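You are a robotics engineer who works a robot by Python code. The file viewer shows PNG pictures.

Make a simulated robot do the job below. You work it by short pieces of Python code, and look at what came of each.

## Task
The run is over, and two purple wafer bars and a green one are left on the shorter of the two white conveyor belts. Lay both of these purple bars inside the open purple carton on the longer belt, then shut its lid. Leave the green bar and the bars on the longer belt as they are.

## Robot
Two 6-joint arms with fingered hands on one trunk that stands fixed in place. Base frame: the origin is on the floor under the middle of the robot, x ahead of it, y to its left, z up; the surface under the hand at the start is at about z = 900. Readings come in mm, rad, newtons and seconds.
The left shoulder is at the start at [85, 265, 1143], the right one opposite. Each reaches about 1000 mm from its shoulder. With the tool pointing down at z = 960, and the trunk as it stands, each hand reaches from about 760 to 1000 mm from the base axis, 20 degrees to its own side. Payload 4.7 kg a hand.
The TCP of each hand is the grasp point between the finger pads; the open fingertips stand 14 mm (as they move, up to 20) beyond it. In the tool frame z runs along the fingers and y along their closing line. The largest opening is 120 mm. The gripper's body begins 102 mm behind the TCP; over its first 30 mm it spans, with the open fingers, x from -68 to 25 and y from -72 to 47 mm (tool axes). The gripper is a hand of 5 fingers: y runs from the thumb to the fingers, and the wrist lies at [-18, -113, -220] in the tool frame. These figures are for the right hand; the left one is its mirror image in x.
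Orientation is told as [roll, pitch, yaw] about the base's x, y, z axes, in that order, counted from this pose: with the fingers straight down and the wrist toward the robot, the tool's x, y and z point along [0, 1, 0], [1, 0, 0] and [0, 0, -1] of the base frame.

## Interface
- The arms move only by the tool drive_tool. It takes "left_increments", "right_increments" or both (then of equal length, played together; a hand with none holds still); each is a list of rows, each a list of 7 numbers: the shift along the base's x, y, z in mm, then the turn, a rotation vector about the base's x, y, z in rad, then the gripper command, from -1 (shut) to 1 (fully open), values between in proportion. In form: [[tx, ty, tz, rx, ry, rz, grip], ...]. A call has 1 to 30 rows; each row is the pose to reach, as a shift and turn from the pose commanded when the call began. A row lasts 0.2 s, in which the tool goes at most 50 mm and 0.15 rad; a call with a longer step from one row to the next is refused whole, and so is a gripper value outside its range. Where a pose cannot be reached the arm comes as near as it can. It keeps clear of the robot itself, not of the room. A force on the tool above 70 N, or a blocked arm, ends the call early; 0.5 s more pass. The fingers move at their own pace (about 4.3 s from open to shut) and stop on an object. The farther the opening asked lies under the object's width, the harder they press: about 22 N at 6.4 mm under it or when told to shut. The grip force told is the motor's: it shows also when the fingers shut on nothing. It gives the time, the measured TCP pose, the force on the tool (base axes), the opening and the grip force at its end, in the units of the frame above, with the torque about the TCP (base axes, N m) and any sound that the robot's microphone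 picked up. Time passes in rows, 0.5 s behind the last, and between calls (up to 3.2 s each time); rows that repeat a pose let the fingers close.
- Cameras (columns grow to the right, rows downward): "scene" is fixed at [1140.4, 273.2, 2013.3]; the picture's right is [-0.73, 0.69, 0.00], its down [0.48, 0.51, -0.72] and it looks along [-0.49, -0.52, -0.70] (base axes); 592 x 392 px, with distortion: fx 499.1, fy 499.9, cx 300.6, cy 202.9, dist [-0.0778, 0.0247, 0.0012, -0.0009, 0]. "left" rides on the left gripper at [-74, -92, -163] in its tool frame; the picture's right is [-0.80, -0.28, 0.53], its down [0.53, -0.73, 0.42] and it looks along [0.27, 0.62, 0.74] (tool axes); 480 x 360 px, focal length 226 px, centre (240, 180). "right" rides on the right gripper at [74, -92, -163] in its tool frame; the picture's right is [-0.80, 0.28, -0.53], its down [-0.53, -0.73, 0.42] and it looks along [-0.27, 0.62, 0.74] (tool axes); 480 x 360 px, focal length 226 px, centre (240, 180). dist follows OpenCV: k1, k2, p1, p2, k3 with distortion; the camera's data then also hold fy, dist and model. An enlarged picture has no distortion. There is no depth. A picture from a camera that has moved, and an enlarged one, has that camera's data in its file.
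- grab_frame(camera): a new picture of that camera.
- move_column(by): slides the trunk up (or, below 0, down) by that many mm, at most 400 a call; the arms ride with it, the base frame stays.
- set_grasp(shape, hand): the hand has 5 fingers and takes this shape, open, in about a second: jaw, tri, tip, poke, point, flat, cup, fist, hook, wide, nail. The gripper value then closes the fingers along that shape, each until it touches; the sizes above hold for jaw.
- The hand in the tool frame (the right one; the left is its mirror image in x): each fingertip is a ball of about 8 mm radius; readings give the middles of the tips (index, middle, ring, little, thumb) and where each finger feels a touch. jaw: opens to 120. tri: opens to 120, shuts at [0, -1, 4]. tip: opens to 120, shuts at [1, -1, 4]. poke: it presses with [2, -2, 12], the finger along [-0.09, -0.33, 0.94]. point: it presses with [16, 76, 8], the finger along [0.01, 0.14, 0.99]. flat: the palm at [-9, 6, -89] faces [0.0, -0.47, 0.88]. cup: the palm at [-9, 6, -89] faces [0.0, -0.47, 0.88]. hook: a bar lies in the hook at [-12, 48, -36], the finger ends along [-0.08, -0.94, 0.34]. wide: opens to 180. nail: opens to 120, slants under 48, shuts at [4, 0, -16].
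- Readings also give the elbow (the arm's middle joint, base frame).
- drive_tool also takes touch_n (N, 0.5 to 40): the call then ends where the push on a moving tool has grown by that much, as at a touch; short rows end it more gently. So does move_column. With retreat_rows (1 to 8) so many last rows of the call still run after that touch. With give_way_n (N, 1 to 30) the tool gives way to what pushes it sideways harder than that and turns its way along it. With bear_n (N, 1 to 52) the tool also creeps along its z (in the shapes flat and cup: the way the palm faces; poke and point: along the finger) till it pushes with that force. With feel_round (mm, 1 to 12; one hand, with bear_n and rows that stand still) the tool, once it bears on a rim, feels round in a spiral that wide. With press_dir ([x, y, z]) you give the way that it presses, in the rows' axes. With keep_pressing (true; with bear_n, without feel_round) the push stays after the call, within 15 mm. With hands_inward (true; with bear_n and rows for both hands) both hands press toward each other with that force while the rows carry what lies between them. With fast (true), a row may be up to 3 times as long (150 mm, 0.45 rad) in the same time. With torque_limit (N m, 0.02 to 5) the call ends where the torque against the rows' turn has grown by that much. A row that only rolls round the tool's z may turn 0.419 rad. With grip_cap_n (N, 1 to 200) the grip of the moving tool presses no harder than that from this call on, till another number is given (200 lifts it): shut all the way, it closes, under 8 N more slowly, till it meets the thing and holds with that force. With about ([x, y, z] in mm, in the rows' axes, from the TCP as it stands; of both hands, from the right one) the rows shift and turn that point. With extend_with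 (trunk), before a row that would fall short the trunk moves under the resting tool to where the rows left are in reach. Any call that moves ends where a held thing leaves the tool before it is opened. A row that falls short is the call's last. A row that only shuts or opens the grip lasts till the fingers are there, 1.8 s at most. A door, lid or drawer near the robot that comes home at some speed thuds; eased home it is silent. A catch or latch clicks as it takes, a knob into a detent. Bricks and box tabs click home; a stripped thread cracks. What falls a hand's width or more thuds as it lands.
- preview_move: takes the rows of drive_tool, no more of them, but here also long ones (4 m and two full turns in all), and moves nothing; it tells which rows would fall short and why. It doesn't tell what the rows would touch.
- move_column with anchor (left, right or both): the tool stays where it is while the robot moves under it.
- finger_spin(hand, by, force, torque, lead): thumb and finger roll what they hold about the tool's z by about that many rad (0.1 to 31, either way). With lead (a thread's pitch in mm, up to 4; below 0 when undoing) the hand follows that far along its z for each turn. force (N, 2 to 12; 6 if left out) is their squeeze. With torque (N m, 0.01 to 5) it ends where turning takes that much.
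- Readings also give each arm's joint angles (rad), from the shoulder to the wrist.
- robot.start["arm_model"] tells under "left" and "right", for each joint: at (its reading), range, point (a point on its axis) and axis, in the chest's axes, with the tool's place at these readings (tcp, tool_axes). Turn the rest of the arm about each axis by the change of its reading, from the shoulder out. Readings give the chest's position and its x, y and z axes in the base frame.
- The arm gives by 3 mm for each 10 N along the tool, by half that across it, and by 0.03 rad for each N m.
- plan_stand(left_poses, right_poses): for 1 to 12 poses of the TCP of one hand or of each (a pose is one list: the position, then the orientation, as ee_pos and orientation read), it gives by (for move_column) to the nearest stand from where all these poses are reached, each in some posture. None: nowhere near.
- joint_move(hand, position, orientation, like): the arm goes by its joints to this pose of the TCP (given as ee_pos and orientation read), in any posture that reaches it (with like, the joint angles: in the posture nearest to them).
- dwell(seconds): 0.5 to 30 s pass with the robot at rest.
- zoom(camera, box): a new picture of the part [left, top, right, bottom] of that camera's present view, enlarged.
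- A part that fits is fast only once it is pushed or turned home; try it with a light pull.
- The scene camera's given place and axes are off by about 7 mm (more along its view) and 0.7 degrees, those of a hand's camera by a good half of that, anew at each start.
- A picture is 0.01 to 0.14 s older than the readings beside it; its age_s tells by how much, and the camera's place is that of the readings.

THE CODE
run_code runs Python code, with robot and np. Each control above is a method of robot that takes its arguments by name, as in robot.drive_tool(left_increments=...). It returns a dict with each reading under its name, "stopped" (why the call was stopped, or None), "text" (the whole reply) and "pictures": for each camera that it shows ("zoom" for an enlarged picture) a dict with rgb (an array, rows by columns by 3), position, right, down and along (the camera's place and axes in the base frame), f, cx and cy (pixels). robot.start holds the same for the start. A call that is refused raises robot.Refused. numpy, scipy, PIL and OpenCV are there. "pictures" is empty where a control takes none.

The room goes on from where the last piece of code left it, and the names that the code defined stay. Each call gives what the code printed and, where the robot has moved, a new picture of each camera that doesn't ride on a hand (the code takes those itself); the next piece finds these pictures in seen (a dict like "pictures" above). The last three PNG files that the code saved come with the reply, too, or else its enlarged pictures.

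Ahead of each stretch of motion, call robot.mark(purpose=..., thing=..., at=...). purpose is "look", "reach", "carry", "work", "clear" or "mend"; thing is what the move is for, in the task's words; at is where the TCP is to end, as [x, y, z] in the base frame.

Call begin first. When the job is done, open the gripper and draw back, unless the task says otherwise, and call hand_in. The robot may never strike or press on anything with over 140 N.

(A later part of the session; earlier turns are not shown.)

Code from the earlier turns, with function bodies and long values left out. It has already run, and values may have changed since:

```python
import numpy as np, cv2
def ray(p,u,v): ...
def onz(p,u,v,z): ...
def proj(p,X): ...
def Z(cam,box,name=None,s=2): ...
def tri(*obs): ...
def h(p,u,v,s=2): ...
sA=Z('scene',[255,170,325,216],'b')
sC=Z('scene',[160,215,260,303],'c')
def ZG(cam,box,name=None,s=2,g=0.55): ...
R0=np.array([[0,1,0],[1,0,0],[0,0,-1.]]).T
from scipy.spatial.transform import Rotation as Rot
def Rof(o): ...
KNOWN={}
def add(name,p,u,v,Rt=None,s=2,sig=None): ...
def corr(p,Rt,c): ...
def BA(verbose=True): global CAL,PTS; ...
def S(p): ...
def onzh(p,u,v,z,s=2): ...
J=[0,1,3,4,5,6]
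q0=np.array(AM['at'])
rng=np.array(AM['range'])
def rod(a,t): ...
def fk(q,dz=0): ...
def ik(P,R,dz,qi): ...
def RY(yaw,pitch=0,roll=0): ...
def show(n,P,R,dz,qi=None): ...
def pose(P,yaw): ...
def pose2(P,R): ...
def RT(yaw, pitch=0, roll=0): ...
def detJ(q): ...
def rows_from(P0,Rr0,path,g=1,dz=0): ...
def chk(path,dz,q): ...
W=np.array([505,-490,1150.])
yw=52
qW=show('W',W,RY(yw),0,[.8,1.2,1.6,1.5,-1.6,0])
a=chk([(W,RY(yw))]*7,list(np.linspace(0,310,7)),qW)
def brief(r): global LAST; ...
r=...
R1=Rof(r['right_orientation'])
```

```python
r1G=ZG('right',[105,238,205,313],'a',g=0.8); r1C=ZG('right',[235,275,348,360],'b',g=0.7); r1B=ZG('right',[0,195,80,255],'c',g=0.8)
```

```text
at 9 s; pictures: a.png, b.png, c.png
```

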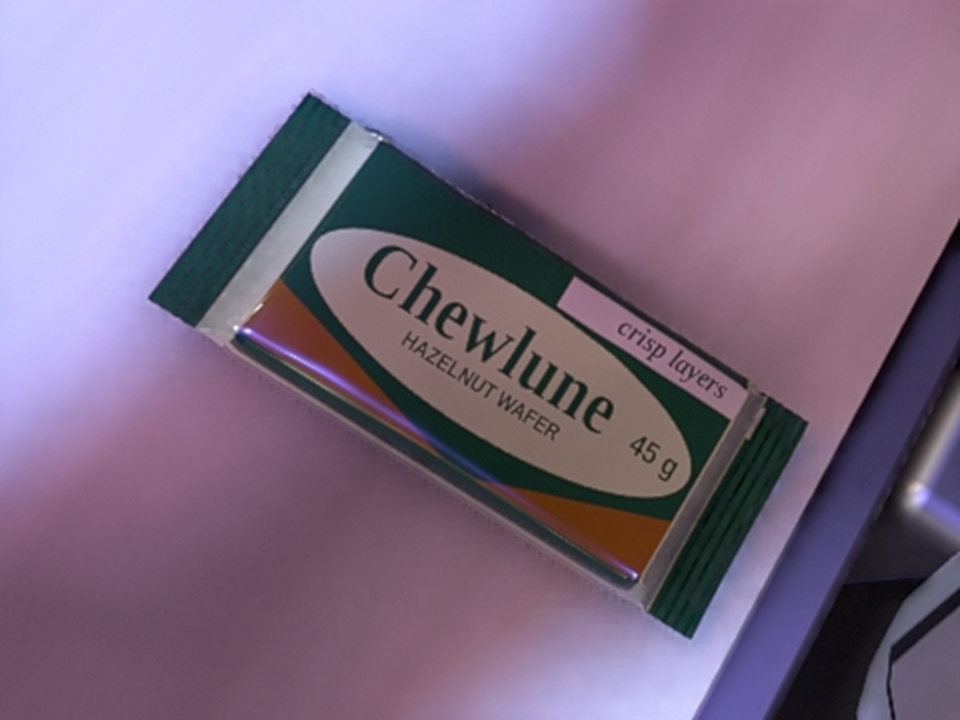

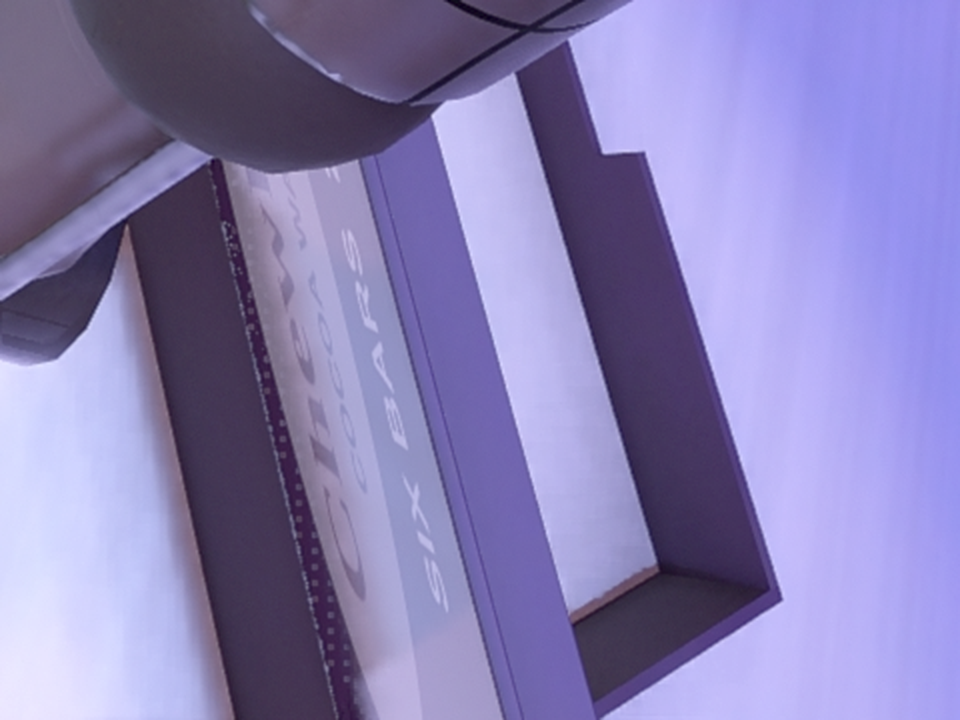

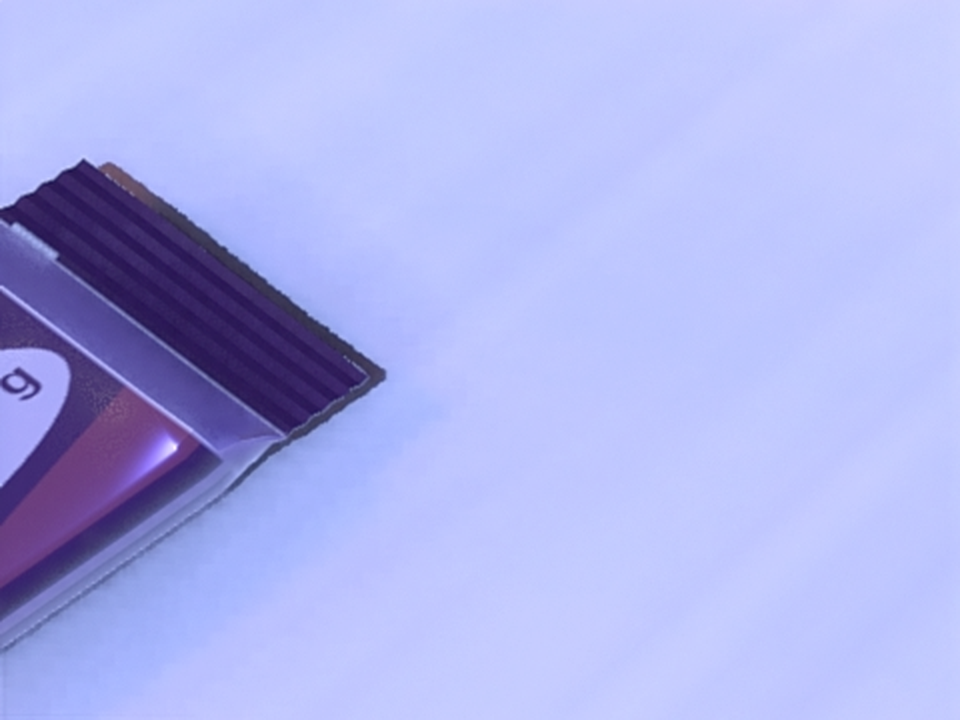

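```python
for n,uv in dict(G0=(688,484),G1=(316,242),G2=(556,304),G3=(575,277),G4=(808,423),G5=(691,638),G6=(309,93),G7=(148,298)).items(): add(n,r1G,*uv,R1)
add('B4',r1B,367,378,R1); add('B5',r1B,83,159,R1)
add('C_fr',r1C,783,599,R1); add('C_fr',sC,191,205)
add('N_r',r1C,644,152,R1); add('N_r',sC,334,374)
BA()
zb=np.mean([PTS[k][2] for k in('B4','B5','B6','B7','G4','G5','G6','G7')]); print(zb)
Ac=np.array([onzh(S(sA),*uv,zb) for uv in[(308,339),(318,473),(838,297),(857,428)]]); print(Ac,Ac.mean(0))
d=Ac[0]+Ac[1]-Ac[2]-Ac[3]; print(np.degrees(np.arctan2(d[1],d[0]))+90)
Bc=np.array([PTS[k] for k in('B4','B5','B6','B7')]); d=Bc[0]+Bc[1]-Bc[2]-Bc[3]; print(Bc.mean(0),np.degrees(np.arctan2(d[1],d[0]))-90)
```

```text
cal [ 0.6  0.1  1.1 -1.2 -1.1 -0.1 -0.1 -0.7 -0.1  0.1  0.2  0.4] cost 6.942068212978577
B0 [ 317.1 -395.   916.6] [0.8 1.2 1.7]
B1 [ 260.7 -441.2  915.9] [1.  1.3 1.8]
B2 [ 282.9 -408.   915.7] [0.9 1.2 1.8]
B3 [ 279.7 -403.9  915.5] [0.9 1.2 1.8]
B4 [ 340.5 -399.   909.3] [0.8 1.  1.6]
B5 [ 316.5 -370.   908.9] [0.8 1.  1.5]
B6 [ 260.6 -464.7  910.3] [1.  1.4 1.9]
B7 [ 236.6 -436.   910. ] [1.  1.4 1.9]
C_fl [ 788.7 -491.3  940.8] [1.3 1.1 2.3]
C_fr [ 773.5 -715.5  940.5] [1.7 1.4 2.4]
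G0 [ 515.9 -531.6  917.8] [0.9 1.  1.9]
G1 [ 465.  -479.3  918. ] [0.7 1.  1.7]
G2 [ 500.  -498.4  917.5] [0.8 1.  1.8]
G3 [ 504.1 -494.7  916.7] [0.8 1.  1.8]
G4 [ 540.8 -528.6  911. ] [0.9 1.  1.9]
G5 [ 514.2 -554.5  912. ] [0.9 1.1 2. ]
G6 [ 467.8 -454.9  911.7] [0.7 1.  1.7]
G7 [ 441.3 -481.2  912. ] [0.8 1.  1.7]
N_r [ 779.9 -621.8  940.4] [1.6 1.2 2.2]
910.6596582331902
[[ 388.5 -676.   910.7]
 [ 412.1 -646.2  910.7]
 [ 306.3 -612.9  910.7]
 [ 329.5 -583.4  910.7]] [ 359.1 -629.6  910.7]
52.616608248558336
[ 288.6 -417.4  909.6] -50.493386508733984
at 9 s; pictures: none, as the robot has not moved
```

```python
from scipy.interpolate import BSpline
def G(w): return w/60.-1
def cur(): return np.array(LAST['right_ee_pos']),Rof(LAST['right_orientation'])
def cur6(): return np.r_[LAST['right_ee_pos'],np.degrees(LAST['right_orientation'])[::-1]]  # x,y,z,yaw,pitch,roll
def curve(ctrl,n,a=.25):
    C=np.array([list(c)+[0]*(6-len(c)) for c in ctrl],float); k=min(3,len(C)-1)
    t=np.r_[[0]*k,np.linspace(0,1,len(C)-k+1),[1]*k]; sp=BSpline(t,C,k)
    u=np.linspace(0,1,400); X=sp(u); d=np.diff(X,axis=0)
    L=np.r_[0,np.cumsum((np.linalg.norm(d[:,:3],axis=1)**4/50**4+np.linalg.norm(np.radians(d[:,3:]),axis=1)**4/.15**4)**.25+1e-9)]
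    tt=np.linspace(0,1,1001); v=np.minimum(1,np.minimum(tt,1-tt)/a+.05); s=np.r_[0,np.cumsum(v[1:])]; s/=s[-1]
    X=sp(np.interp(np.interp(np.arange(1,n+1)/n,tt,s)*L[-1],L,u))
    return [(x[:3],RY(*x[3:])) for x in X]
def mkrows(path,g):
    P,R=cur(); rows=rows_from(P,R,path,0)
    for i,rw in enumerate(rows): rw[6]=float(g[i] if hasattr(g,'__len__') else g)
    return rows
def go(path,g,**kw):
    r=robot.drive_tool(right_increments=mkrows(path,g),**kw); brief(r); return r
def prev(path,g): print(robot.preview_move(right_increments=mkrows(path,g))['text'])
yA=52.6; PA=Ac.mean(0)+6*RY(yA)[:,0]
path=curve([cur6(),[PA[0]+10,PA[1]+10,1030,yA],[PA[0],PA[1],950,yA]],13)
print(chk(path,305,np.array(LAST['right_joint angles'])[J]))
t=robot.preview_move(right_increments=mkrows(path,G(60)))['text']; print(t)
if 'fall short:' not in t:
    r=go(path,G(60)); print(r['right_fingertips'])
    R2=Rof(r['right_orientation']); p2=ZG('right',[140,150,340,300],'a',g=0.8); s2=ZG('scene',[245,150,335,210],'b',g=.6)
```

```text
(np.True_, np.float64(-0.86), np.float64(0.63), array([-0.3,  1.2,  1.6,  1.9, -1. , -1.3]))
every row is in reach
right fingertips at the last pose, as now bent (base frame): [[390.0, -568.0, 946.0], [406.0, -580.0, 945.0], [423.0, -591.0, 950.0], [436.0, -604.0, 972.0], [313.0, -681.0, 947.0]]
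t 12.9 stop None pos [355.9, -625.8, 951.9] ori [ 0.2 -0.1 52.5] F [-0.2, 0.9, 0.1] w 60.7 gf 0.0 
 q [-0.354, 1.196, 0.0, 1.564, 1.89, -0.979, -1.346] chest [3.5, -1.3, 1442.6]
[[7.1, 39.0, 5.5], [-13.5, 39.2, 3.8], [-33.0, 39.2, 0.0], [-49.9, 41.1, -15.1], [-0.6, -40.0, 2.6]]
at 13 s; pictures: scene, a.png, b.png
```

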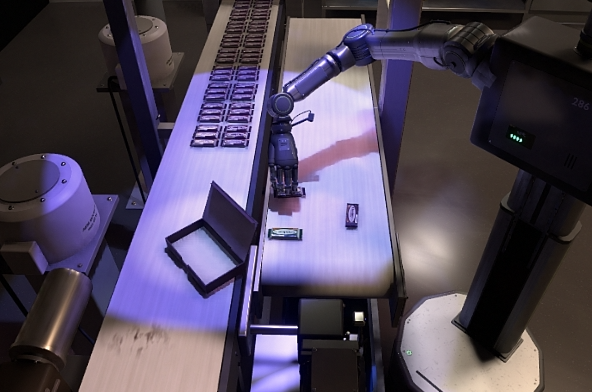

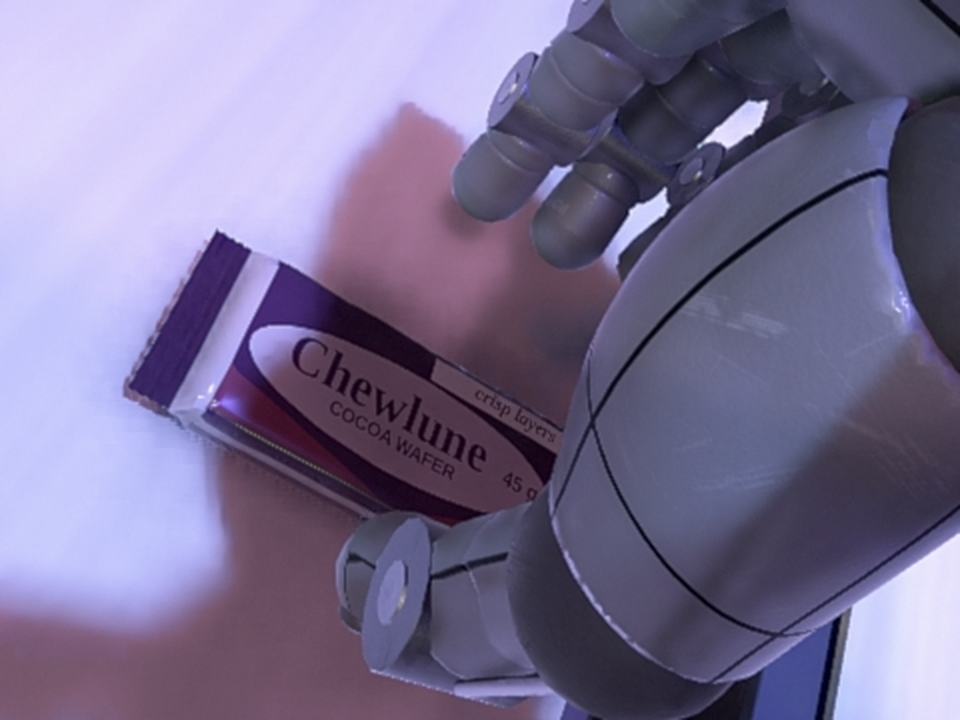

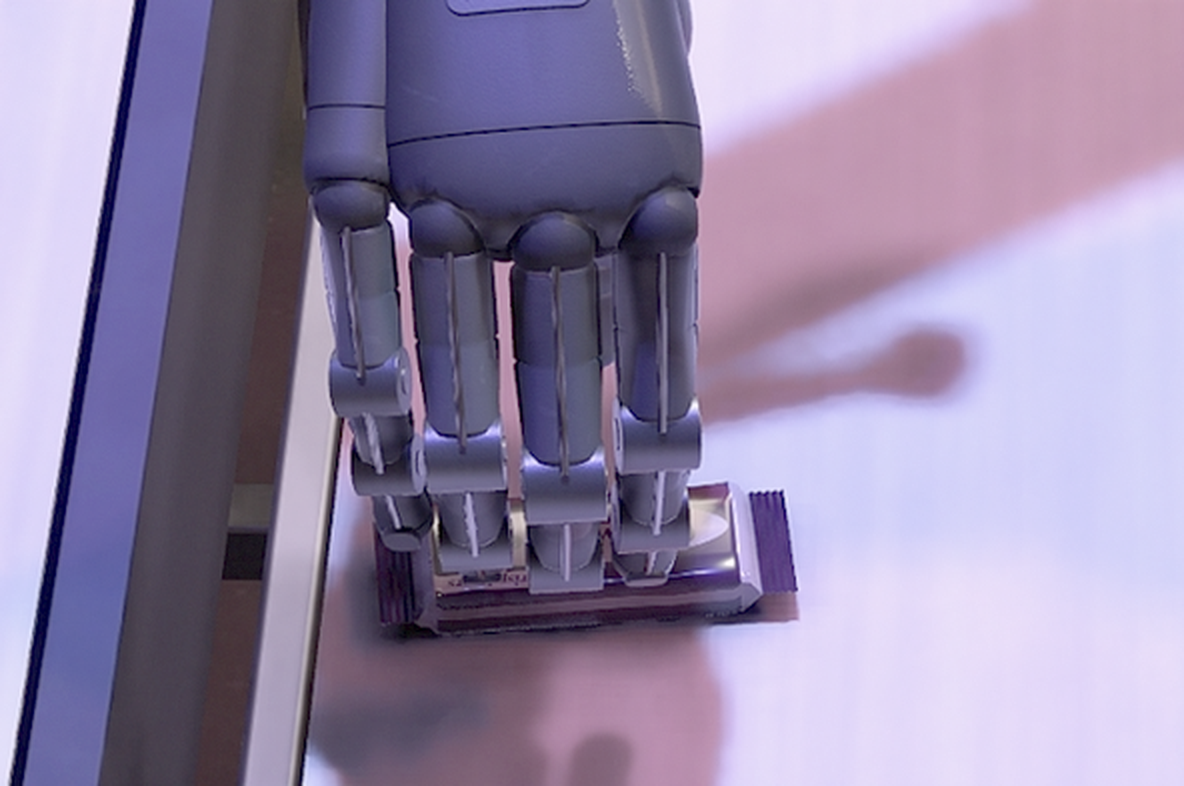

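```python
for n,a,b in[('A1',(252,335),(768,340)),('A2',(430,380),(574,399)),('A3',(437,357),(576,419)),('A6',(217,231),(857,428)),('A7',(130,388),(838,297))]:
    add(n,p2,*a,R2); add(n,sA,*b)
P2,_=cur()
for i,uv in[(0,(486,186)),(1,(567,233))]:
    KNOWN[f'u{i}']=P2+R2@np.array(LAST['right_fingertips'][i]); add(f'u{i}',p2,*uv,R2,sig=1.0); print(proj(corr(p2,R2,CAL),KNOWN[f'u{i}'])*2)
BA()
for n in('A1','A2','A3','A6','A7'): print(n,R2.T@(PTS[n]-P2))
print(PA)
```

```text
[490.  180.7]
[573.6 228. ]
cal [ 0.5  0.1  1.1 -1.2 -1.1 -0.  -0.2 -0.5 -0.3  0.2  0.4  0.3] cost 8.557129729194406
A1 [ 329.7 -608.   917.6] [1.  0.8 1.3]
A2 [ 367.2 -622.6  916.6] [1.  0.8 1.3]
A3 [ 370.6 -618.2  916.5] [1.  0.8 1.3]
A6 [ 329.7 -583.4  910.9] [0.9 0.8 1.3]
A7 [ 306.6 -612.9  911. ] [1.  0.8 1.4]
B0 [ 317.4 -394.8  917.1] [0.8 1.  1.6]
B1 [ 261.  -441.1  916.4] [0.9 1.1 1.7]
B2 [ 283.2 -407.8  916.2] [0.9 1.  1.7]
B3 [ 280.1 -403.7  916. ] [0.9 1.  1.7]
B4 [ 340.8 -398.8  909.9] [0.7 0.8 1.5]
B5 [ 316.7 -369.8  909.5] [0.8 0.8 1.4]
B6 [ 261.  -464.6  910.8] [0.9 1.1 1.8]
B7 [ 237.  -435.8  910.5] [1.  1.1 1.8]
C_fl [ 788.7 -491.   941.2] [1.2 1.1 2.3]
C_fr [ 773.6 -715.1  940.8] [1.4 1.3 2.4]
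G0 [ 516.1 -531.3  918.2] [0.7 0.9 1.9]
G1 [ 465.2 -479.   918.4] [0.7 0.8 1.7]
G2 [ 500.2 -498.1  918. ] [0.7 0.9 1.8]
G3 [ 504.3 -494.4  917.2] [0.7 0.8 1.8]
G4 [ 541.  -528.3  911.4] [0.8 0.9 1.9]
G5 [ 514.4 -554.1  912.5] [0.8 0.9 1.9]
G6 [ 468.  -454.6  912.2] [0.7 0.8 1.7]
G7 [ 441.5 -480.9  912.5] [0.7 0.8 1.7]
N_r [ 780.  -621.3  940.8] [1.3 1.1 2.2]
A1 [31.5 -1.9 34.4]
A2 [-7.1  9.4 35.3]
A3 [-7.1 15.  35.4]
A6 [46.5 17.7 41.2]
A7 [ 46.8 -19.8  41.1]
[ 354.3 -626.   910.7]
at 13 s; pictures: none, as the robot has not moved
```

```python
P,R=cur()
off=np.array([PA[0],PA[1],950])-P   # commanded minus measured
zs=[947,942,937,932,927,923.5,921.5,920,919,918,917,916,915,914,913]
rows=[[0,0,float(z-951),0,0,0,G(54)] for z in zs]
r=robot.drive_tool(right_increments=rows,touch_n=2); brief(r); print(r['text'][r['text'].find('right_ee'):])
```

```text
t 16.7 stop stopped in row 15 (right hand): the force on the tool changed by as much as was asked; the commanded pose now lies on the row's line, as far along as the tool got pos [355.2, -626.6, 914.1] ori [ 0.2 -0.2 52.5] F [-0.1, -0.3, 0.7] w 54.9 gf 0.1 
 q [-0.312, 1.103, 0.0, 1.492, 1.82, -1.018, -1.388] chest [3.5, -1.2, 1442.6]
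right_ee_pos: [355.2, -626.6, 914.1]
right_orientation: [0.004, -0.003, 0.916]
right_contact_force: [-0.1, -0.3, 0.7]
right_ft_torque: [0.01, -0.02, -0.04]
right_grip_width: 54.9
right_grasp_force: 0.1
right_shape: jaw
right_fingertips: [[7.5, 34.7, 4.0], [-13.5, 35.7, 4.4], [-33.2, 36.3, 0.1], [-49.8, 39.2, -14.4], [0.4, -37.1, 3.0]]
right_touch: [[11.0, 37.5, 13.7], -, -, -, -]
right_joint angles: [-0.312, 1.103, 0.0, 1.492, 1.82, -1.018, -1.388]
right_elbow: [1.2, -646.4, 1255.8]
right joints allow a turn about the tool's z of: [2.793, -1.396]
trunk travel left (down, up): [-919.0, 21.0]
chest position: [3.5, -1.2, 1442.6]
chest axes: [[1.0, 0.0, -0.0028], [0.0, 1.0, 0.0006], [0.0028, -0.0006, 1.0]]
stopped in row 15 (right hand): the force on the tool changed by as much as was asked; the commanded pose now lies on the row's line, as far along as the tool got
at 17 s; pictures: scene
```

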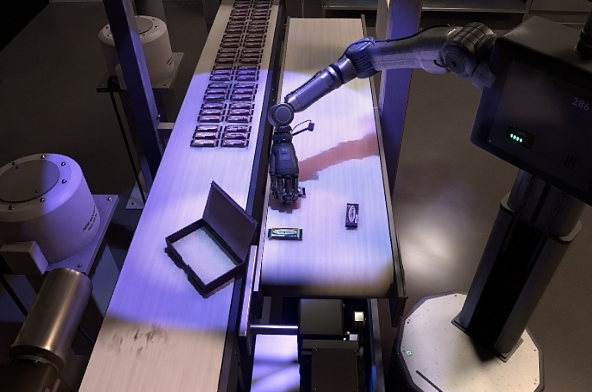

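```python
def touch(r): print([l for l in r['text'].split('\n') if l.startswith(('right_touch','right_fingertips','sound')) or 'sound' in l or 'click' in l or 'thud' in l])
r=robot.drive_tool(right_increments=[[0,0,.7,0,0,0,G(26)]]*3,grip_cap_n=8); brief(r); touch(r)
p3=ZG('right',[140,150,340,300],'a',g=0.8); R3=cur()[1]; P3=cur()[0]
```

```text
t 18.1 stop None pos [353.2, -625.4, 914.0] ori [ 0.2 -0.2 52.5] F [0.6, 0.4, 0.1] w 35.4 gf 8.0 
 q [-0.316, 1.105, 0.0, 1.494, 1.82, -1.016, -1.388] chest [3.5, -1.2, 1442.6]
['right_fingertips: [[7.3, 25.6, 5.0], [-12.6, 25.6, 4.8], [-33.1, 22.6, 0.0], [-51.4, 22.5, -15.0], [0.7, -26.4, 3.5]]', 'right_touch: [[7.6, 19.2, 4.9], [-11.5, 18.7, 3.6], [-32.3, 15.9, 0.2], -, [-0.7, -19.0, 2.7]]']
at 18 s; pictures: scene, a.png
```

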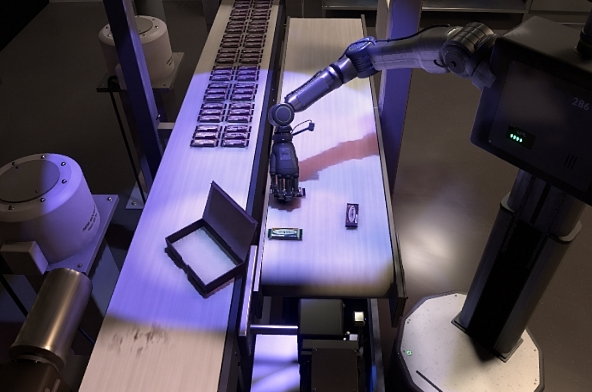

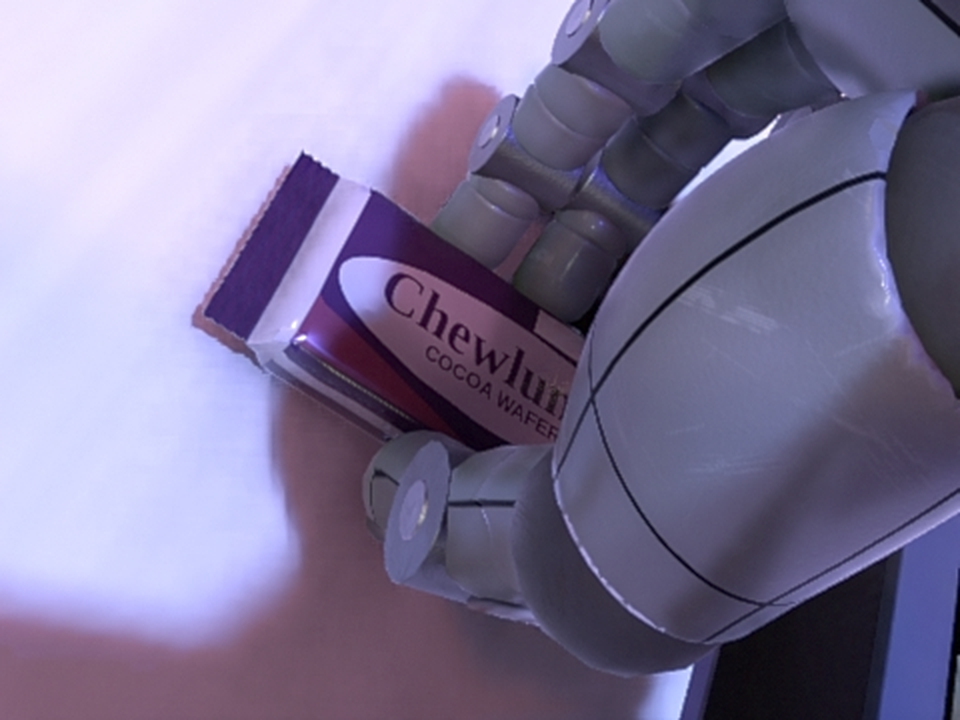

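```python
q=corr(p3,R3,CAL)
c=[R3.T@(onzh(q,*uv,z)-P3) for uv,z in[((303,151),910.5),((203,312),910.5),((341,265),917),((534,333),916.3)]]; print(c)
Cc=np.array([onzh(S(sC),*uv,940) for uv in[(191,205),(527,23),(903,415),(553,631)]]); CC=Cc.mean(0); print(Cc,CC)
ey=(Cc[2]-Cc[1]+Cc[3]-Cc[0]); ey/=np.linalg.norm(ey); ex=np.array([ey[1],-ey[0],0]); yC=np.degrees(np.arctan2(ex[1],ex[0]))-90; print(yC)
T=CC-42*ey+6.5*ex; c6=cur6()
ctrl=[c6,[c6[0],c6[1],985,c6[3]],[430,-625,1120,20],[590,-630,1135,-45],[T[0]+5,T[1],1135,yC],[T[0],T[1],1050,yC],[T[0],T[1],975,yC]]
pathA=curve(ctrl,28,.15)
for p_,r_ in pathA: print(p_,np.degrees(Rot.from_matrix(r_@R0.T).as_euler('xyz'))[2].round(0))
print(chk(pathA,305,np.array(LAST['right_joint angles'])[J])); prev(pathA,G(26))
```

```text
[array([42.5, 22.9,  3.7]), array([ 45. , -14.7,   3.6]), array([28.7,  2.3, -2.9]), array([-11.1,  11.4,  -2.3])]
[[ 773.4 -715.7  940. ]
 [ 645.  -707.5  940. ]
 [ 660.3 -483.6  940. ]
 [ 788.3 -491.7  940. ]] [ 716.8 -599.7  940. ]
-93.87358751785787
[ 353.3 -625.4  921.3] 52.0
[ 354.7 -625.4  938.5] 52.0
[ 359.6 -625.4  965. ] 50.0
[ 370.5 -625.4  997.7] 45.0
[ 385.5 -625.4 1027.9] 39.0
[ 401.7 -625.5 1052. ] 32.0
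[ 418.5 -625.7 1071.5] 25.0
[ 435.5 -625.9 1087.2] 18.0
[ 452.8 -626.2 1099.6] 11.0
[ 470.2 -626.6 1109.2] 4.0
[ 487.8 -627.1 1116.5] -3.0
[ 505.5 -627.6 1122. ] -11.0
[ 523.3 -628.2 1126. ] -18.0
[ 541.3 -628.9 1128.9] -25.0
[ 559.5 -629.8 1130.8] -32.0
[ 577.9 -630.7 1132.1] -39.0
[ 596.5 -631.8 1133. ] -46.0
[ 615.3 -633.  1133.6] -54.0
[ 634.4 -634.4 1133.4] -61.0
[ 653.6 -635.8 1132.1] -68.0
[ 672.9 -637.4 1128.7] -75.0
[ 692.1 -639.1 1121. ] -82.0
[ 710.  -640.8 1102. ] -89.0
[ 719.1 -641.8 1063. ] -93.0
[ 720.5 -642.  1026. ] -94.0
[ 720.5 -642.   999. ] -94.0
[ 720.4 -642.   982. ] -94.0
[ 720.4 -642.   975. ] -94.0
(np.True_, np.float64(-0.34), np.float64(0.16), array([ 0.8,  0.6,  0.8, -0.2, -1.5,  1.5]))
every row is in reach
right fingertips at the last pose, as now bent (base frame): [[727.0, -668.0, 970.0], [707.0, -667.0, 972.0], [687.0, -664.0, 976.0], [670.0, -662.0, 991.0], [725.0, -617.0, 973.0]]
at 18 s; pictures: scene
```

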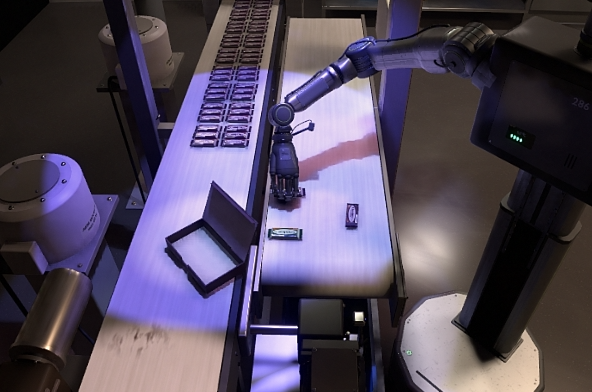

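```python
yP=-90.; T=CC-42*ey+8*ex
ctrl=[c6,[c6[0],c6[1],985,c6[3]],[440,-625,1115,22],[595,-630,1125,-42],[T[0]+5,T[1],1128,yP],[T[0],T[1],1050,yP],[T[0],T[1],968,yP]]
pathA=curve(ctrl,28,.15); a=chk(pathA,305,np.array(LAST['right_joint angles'])[J]); print(a); assert a[0]
robot.mark(purpose='carry',thing='first purple wafer bar into the open purple carton',at=[float(T[0]),float(T[1]),917])
r=go(pathA,G(26)); touch(r)
P4,R4=cur(); p4=ZG('right',[60,90,420,360],'a',g=0.7); s4=ZG('scene',[140,170,290,300],'b',g=.6); p4z=ZG('right',[140,150,340,300],'c',g=0.7)
```

```text
(np.True_, np.float64(-0.45), np.float64(0.2), array([ 0.7,  0.6,  0.8, -0.1, -1.5,  1.4]))
t 24.3 stop None pos [727.0, -642.0, 969.4] ori [ -0.4   0.3 -89.8] F [-0.4, 0.1, -0.5] w 32.6 gf 7.8 
 q [0.733, 0.565, 0.0, 0.803, -0.138, -1.494, 1.398] chest [7.3, 0.4, 1441.1]
['right_fingertips: [[7.3, 25.6, 5.0], [-13.0, 23.9, 4.2], [-33.1, 22.6, 0.0], [-51.4, 22.5, -15.0], [0.1, -26.0, 4.1]]', 'right_touch: [[7.0, 17.6, 5.6], [-13.2, 17.2, 4.4], [-32.8, 15.8, 0.2], -, [-0.1, -19.1, 4.9]]']
at 24 s; pictures: scene, a.png, b.png, c.png
```

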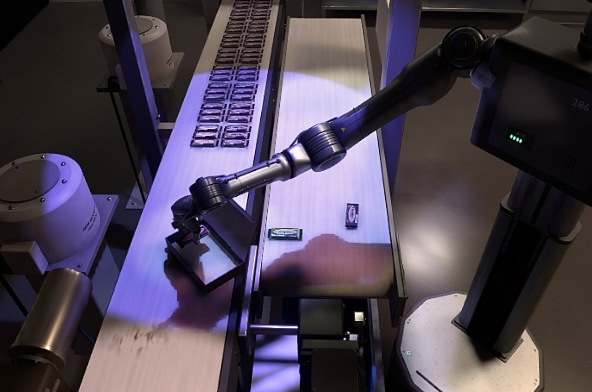

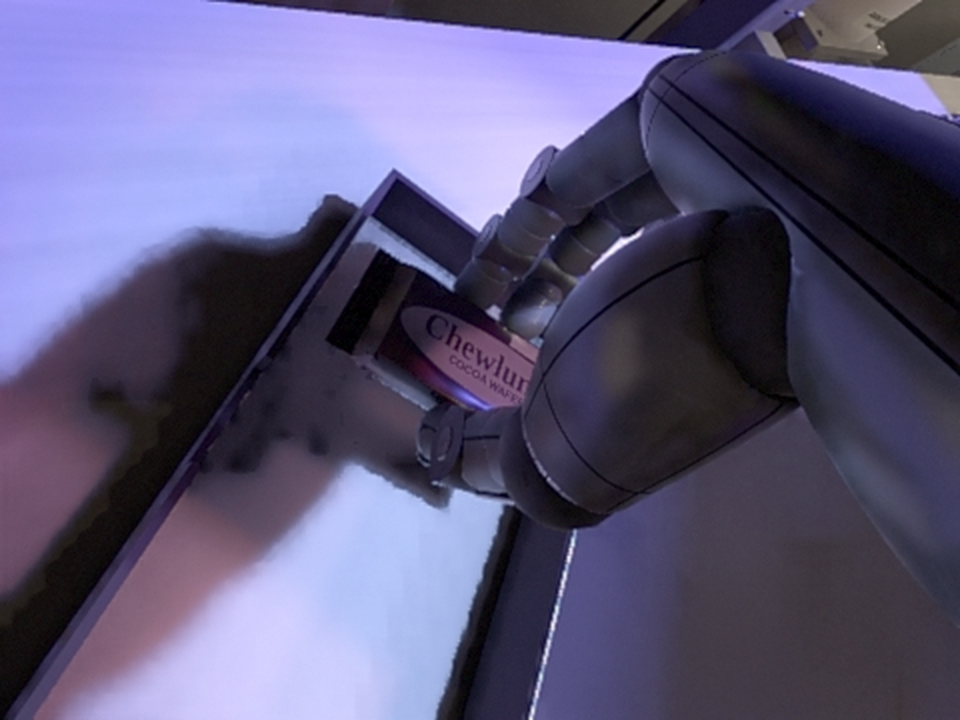

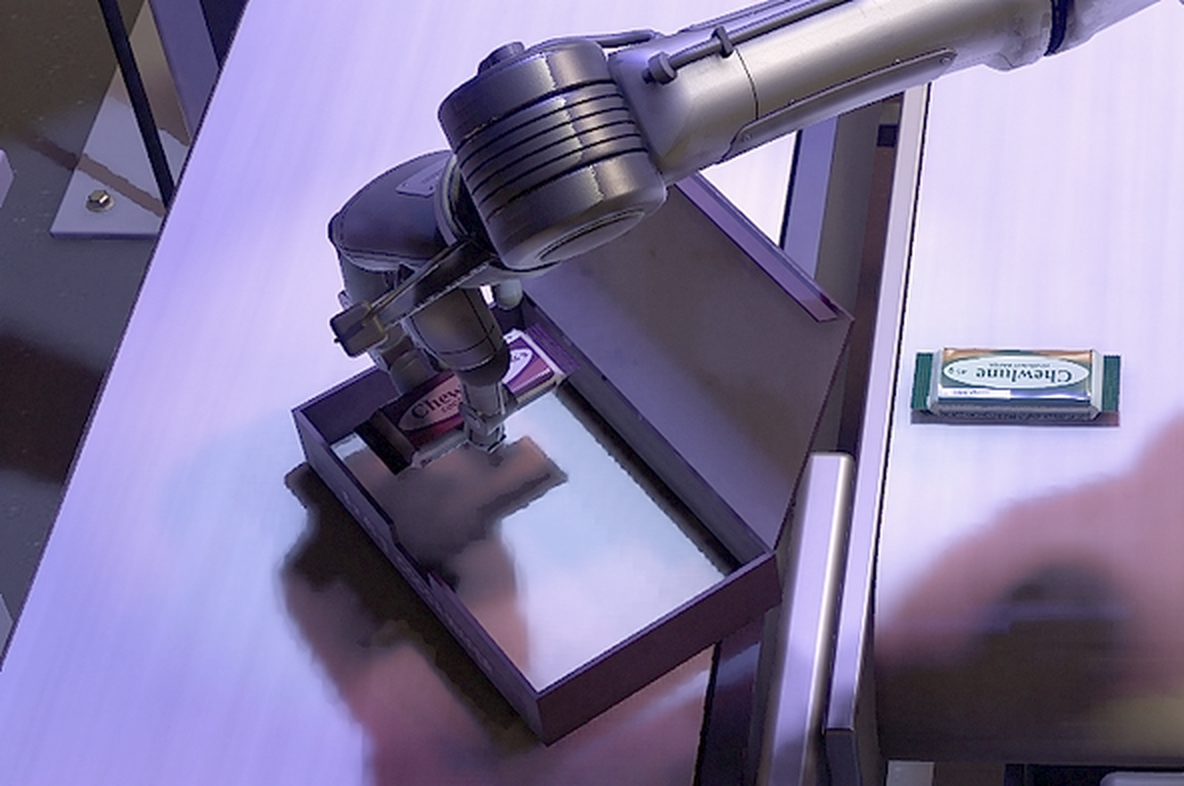

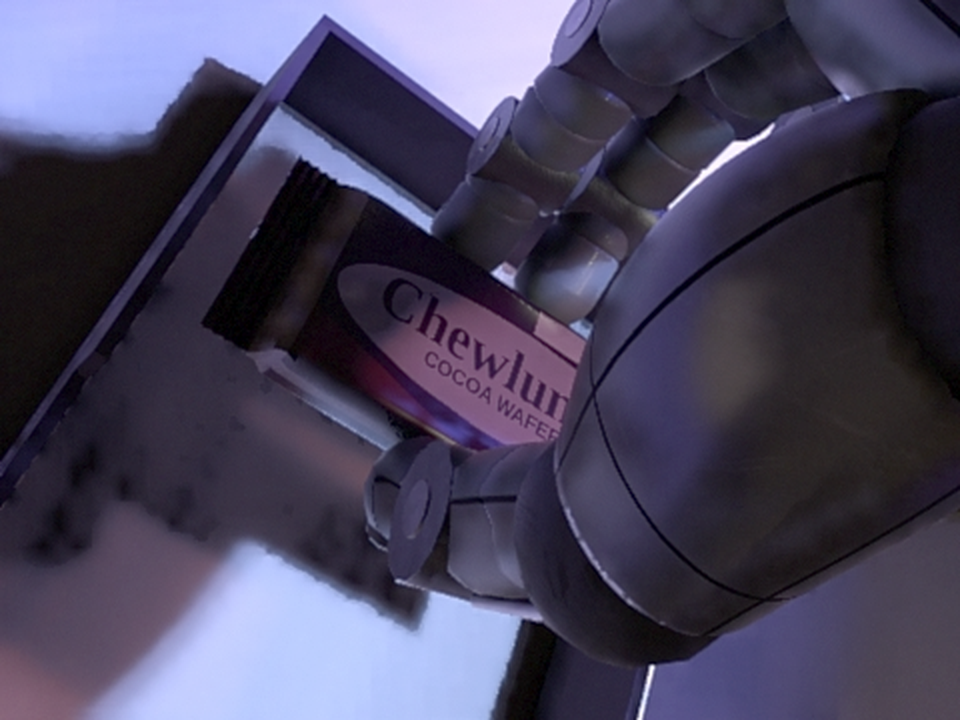

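```python
add('C_fr',p4z,324,13,R4); BA(False); print(PTS['C_fr'],PTS['C_fl'],PTS['N_r'])
zr=PTS['C_fr'][2]
Cc=np.array([onzh(S(sC),*uv,zr) for uv in[(191,205),(527,23),(903,415),(553,631)]]); CC=Cc.mean(0); print(Cc,CC)
def cf(X): d=np.array(X)-CC; return np.array([d@ex,d@ey,X[2]])
q=corr(p4,R4,CAL)
for n,uv in dict(h1=(574,533),h2=(533,715),f1=(393,168),f2=(14,708),f3=(250,358)).items(): print(n,cf(onzh(q,*uv,zr)))
q=corr(p4z,R4,CAL)
for uv,uv2 in[((301,156),(352,431)),((202,324),(398,475))]: 
    X,e=tri(h(q,*uv),h(S(s4),*uv2)); print(cf(X),e,R4.T@(X-P4),cf(onzh(q,*uv,P4[2]-5)))
print([cf(onzh(S(s4),*uv,P4[2]-5)) for uv in[(537,324),(580,366)]],cf(P4))
```

```text
cal [ 1.2  1.2  1.9 -1.1 -1.   0.4 -0.8 -0.4 -0.3  0.7  0.6 -0.2] cost 14.664933824992126
[ 777.6 -716.9  937.3] [ 791.1 -491.3  937.3] [ 783.  -622.2  937.5]
[[ 776.8 -716.6  937.3]
 [ 647.6 -708.8  937.3]
 [ 662.3 -483.7  937.3]
 [ 791.1 -491.3  937.3]] [ 719.5 -600.1  937.3]
h1 [-64.2 -22.7 937.3]
h2 [-65.3  33.8 937.3]
f1 [  67.  -112.7  937.3]
f2 [ 67.6  77.8 937.3]
f3 [ 69.7 -14.  937.3]
[ 56.2 -61.  960.1] [0.5, 0.5] [44.4 23.   8.8] [ 57.1 -58.4 964.4]
[ 54.6 -20.9 962.3] [1.3, 1.3] [ 45.7 -17.1   6.9] [ 56.1 -20.5 964.4]
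[array([-46.9, -60.5, 964.4]), array([-48.1, -23. , 964.4])] [ 10.3 -41.3 969.4]
at 24 s; pictures: none, as the robot has not moved
```

```python
zs=[965,960,955,950,945,940,935,930,926,923,921,919.5,918.5,917.5,916.5,915.5,914.5]
rows=[[-3*min(1,(i+1)/4),0,float(z-P4[2]),0,0,0,G(26)] for i,z in enumerate(zs)]
r=robot.drive_tool(right_increments=rows,touch_n=1.5); brief(r); touch(r)
p5=ZG('right',[60,90,420,360],'a',g=0.6)
```

```text
t 27.9 stop stopped in row 16 (right hand): the force on the tool changed by as much as was asked; the commanded pose now lies on the row's line, as far along as the tool got pos [721.4, -641.5, 918.3] ori [ -0.4   0.3 -89.8] F [0.8, -0.7, 0.1] w 32.7 gf 7.9 
 q [0.744, 0.532, 0.0, 0.642, -0.169, -1.349, 1.445] chest [7.5, 0.5, 1441.1]
['right_fingertips: [[7.3, 25.6, 5.0], [-13.0, 23.9, 4.2], [-32.1, 25.0, 0.9], [-51.4, 22.5, -15.0], [0.1, -26.0, 4.1]]', 'right_touch: [[6.9, 18.1, 5.6], [-13.7, 16.7, 4.2], [-32.8, 17.3, 0.3], -, [0.0, -18.0, 3.3]]']
at 28 s; pictures: scene, a.png
```

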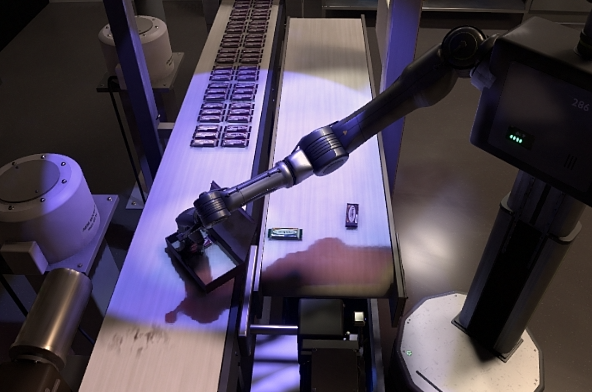

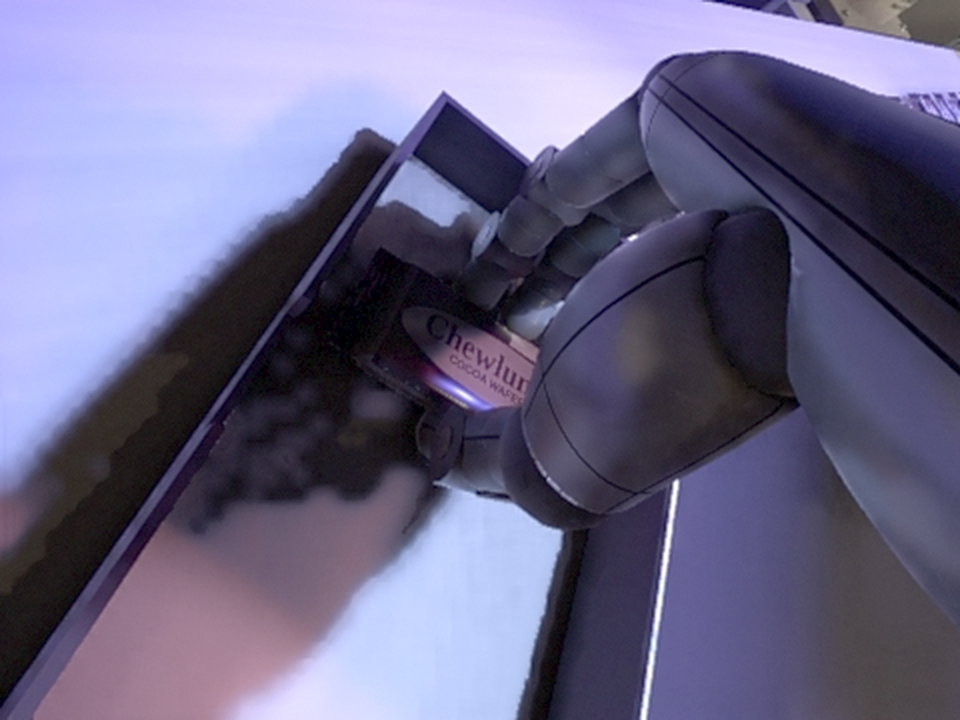

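```python
P5=cur()[0]
robot.mark(purpose='clear',thing='first purple wafer bar, laid in the carton',at=[float(P5[0]),float(P5[1]),float(P5[2])])
r=robot.drive_tool(right_increments=[[0,0,0,0,0,0,G(54)]]); brief(r); touch(r)
Bc=np.array([PTS[k] for k in('B4','B5','B6','B7')]); d=Bc[0]+Bc[1]-Bc[2]-Bc[3]; yB=np.degrees(np.arctan2(d[1],d[0]))-90; print(Bc.mean(0),yB)
PB=Bc.mean(0)+7*RY(yB)[:,0]; c6=cur6()
ctrl=[c6,[c6[0],c6[1],1030,c6[3]],[c6[0],c6[1],1128,-88],[595,-590,1130,-72],[470,-530,1110,-58],[PB[0]+22,PB[1]-20,985,yB],[PB[0],PB[1],942,yB]]
pathB=curve(ctrl,24,.2)
for p_,r_ in pathB: print(p_,np.degrees(Rot.from_matrix(r_@R0.T).as_euler('xyz'))[2].round(0))
print(chk(pathB,305,np.array(LAST['right_joint angles'])[J])); prev(pathB+[([PB[0],PB[1],913],RY(yB))],G(54))
p5=ZG('right',[60,90,420,360],'a',g=0.5)
```

```text
t 30.1 stop None pos [719.5, -643.1, 916.7] ori [ -0.4   0.3 -89.8] F [-0.1, 0.1, 1.1] w 53.4 gf 0.0 
 q [0.738, 0.534, 0.0, 0.651, -0.169, -1.353, 1.445] chest [7.3, 0.6, 1441.1]
['right_fingertips: [[6.8, 36.4, 5.6], [-12.7, 35.2, 4.4], [-32.9, 35.5, 0.4], [-50.5, 38.1, -15.0], [0.0, -37.0, 3.3]]', 'right_touch: [[11.2, 37.2, 13.8], -, -, -, -]']
[ 288.5 -418.   907.9] -50.26546160062276
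[ 719.5 -643.1  922.5] -90.0
[ 719.5 -643.1  935.9] -90.0
[ 719.5 -643.1  957. ] -90.0
[ 719.2 -643.   985.7] -90.0
[ 718.3 -642.6 1021.3] -89.0
[ 715.3 -641.3 1057.9] -89.0
[ 705.8 -637.2 1093. ] -87.0
[ 682.1 -627.1 1117. ] -83.0
[ 651.2 -613.8 1126. ] -79.0
[ 619.1 -599.7 1127.5] -75.0
[ 586.9 -585.2 1125.7] -71.0
[ 554.8 -570.2 1121.6] -68.0
[ 523.2 -554.5 1114. ] -64.0
[ 492.6 -538.4 1102.7] -62.0
[ 463.2 -522.1 1088.2] -59.0
[ 435.  -505.8 1071.5] -57.0
[ 407.7 -489.6 1053.1] -55.0
[ 381.2 -473.4 1033.4] -54.0
[ 355.8 -457.3 1012.3] -53.0
[ 332.3 -441.9  990.5] -51.0
[ 314.7 -429.7  971.6] -51.0
[ 303.  -421.   956.7] -50.0
[ 296.4 -415.7  946.5] -50.0
[ 293.9 -413.6  942. ] -50.0
(np.False_, np.float64(-0.69), np.float64(0.0), array([-0.5,  0.2,  2.5, -0.3, -1.6,  0.8]))
right hand would fall short: row 11, 12, 13, 14, 15 (row 11: joint 5 at its end (1 is at the shoulder); short by 25.0 mm and 0.035 rad; another posture of the arm reaches the last pose; with extend_with the robot looks for a place from which the rows are in reach)
right fingertips at the last pose, as now bent (base frame): [[323.0, -436.0, 909.0], [307.0, -449.0, 909.0], [292.0, -462.0, 913.0], [280.0, -475.0, 929.0], [271.0, -385.0, 910.0]]
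at 30 s; pictures: scene, a.png
```

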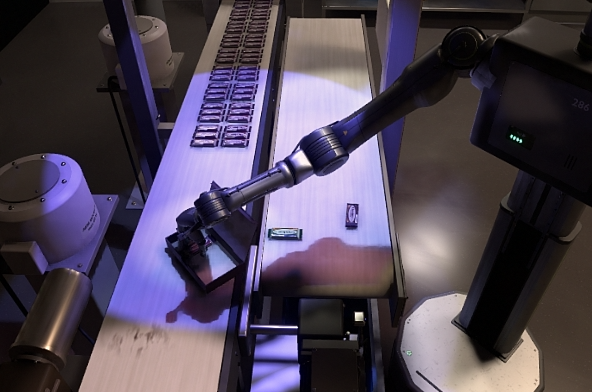

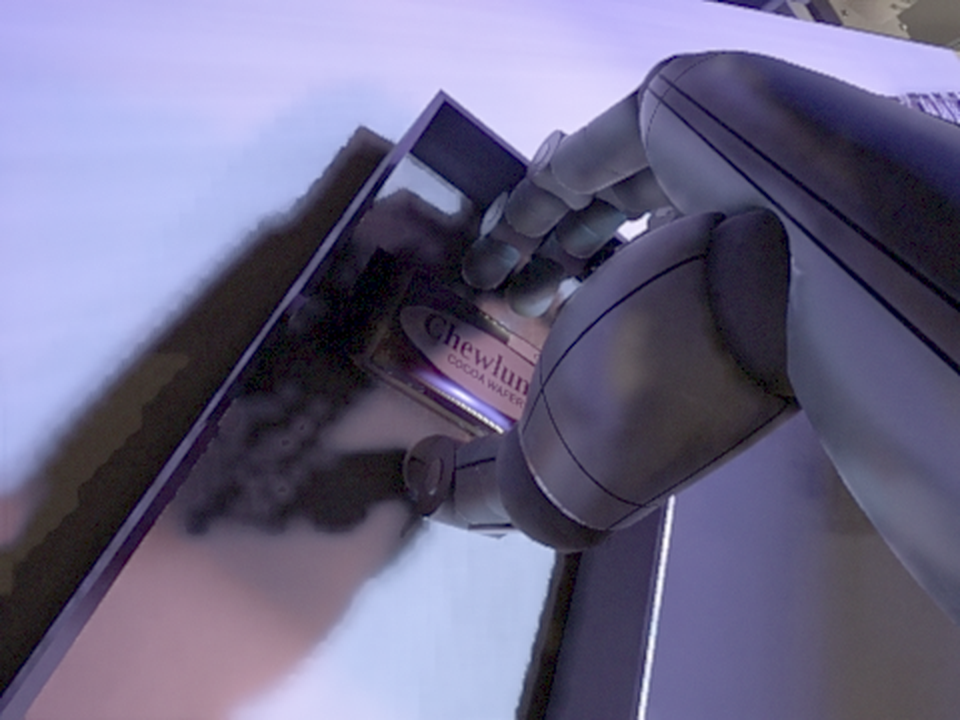

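```python
ctrl=[c6,[c6[0],c6[1],1030,c6[3]],[c6[0]+3,c6[1],1122,-86,-8],[595,-590,1122,-66,-18],[470,-530,1100,-54,-20],[PB[0]+28,PB[1]-22,975,yB,-4],[PB[0],PB[1],938,yB]]
pathB=curve(ctrl,24,.2)
print(chk(pathB,305,np.array(LAST['right_joint angles'])[J]))
t=robot.preview_move(right_increments=mkrows(pathB+[([PB[0],PB[1],913],RY(yB))],G(54)))['text']; print(t)
if 'fall short:' not in t:
    robot.mark(purpose='reach',thing='second purple wafer bar on the shorter belt',at=[float(PB[0]),float(PB[1]),914])
    r=go(pathB,G(54)); P6,R6=cur()
    p6=ZG('right',[140,150,340,300],'a',g=0.7); s6=ZG('scene',[140,170,290,300],'b',g=.6)
```

```text
(np.True_, np.float64(-0.75), np.float64(0.03), array([-0.5,  0.2,  2.4, -0.3, -1.6,  0.8]))
every row is in reach
right fingertips at the last pose, as now bent (base frame): [[323.0, -436.0, 909.0], [307.0, -449.0, 909.0], [292.0, -462.0, 913.0], [280.0, -475.0, 929.0], [271.0, -385.0, 910.0]]
t 36.3 stop None pos [293.6, -414.0, 941.7] ori [ -0.1  -0.1 -50.3] F [-0.3, -1.1, -0.1] w 53.3 gf 0.1 
 q [-0.476, 0.222, 0.0, 2.463, -0.258, -1.567, 0.834] chest [4.1, 1.7, 1441.6]
at 36 s; pictures: scene, a.png, b.png
```

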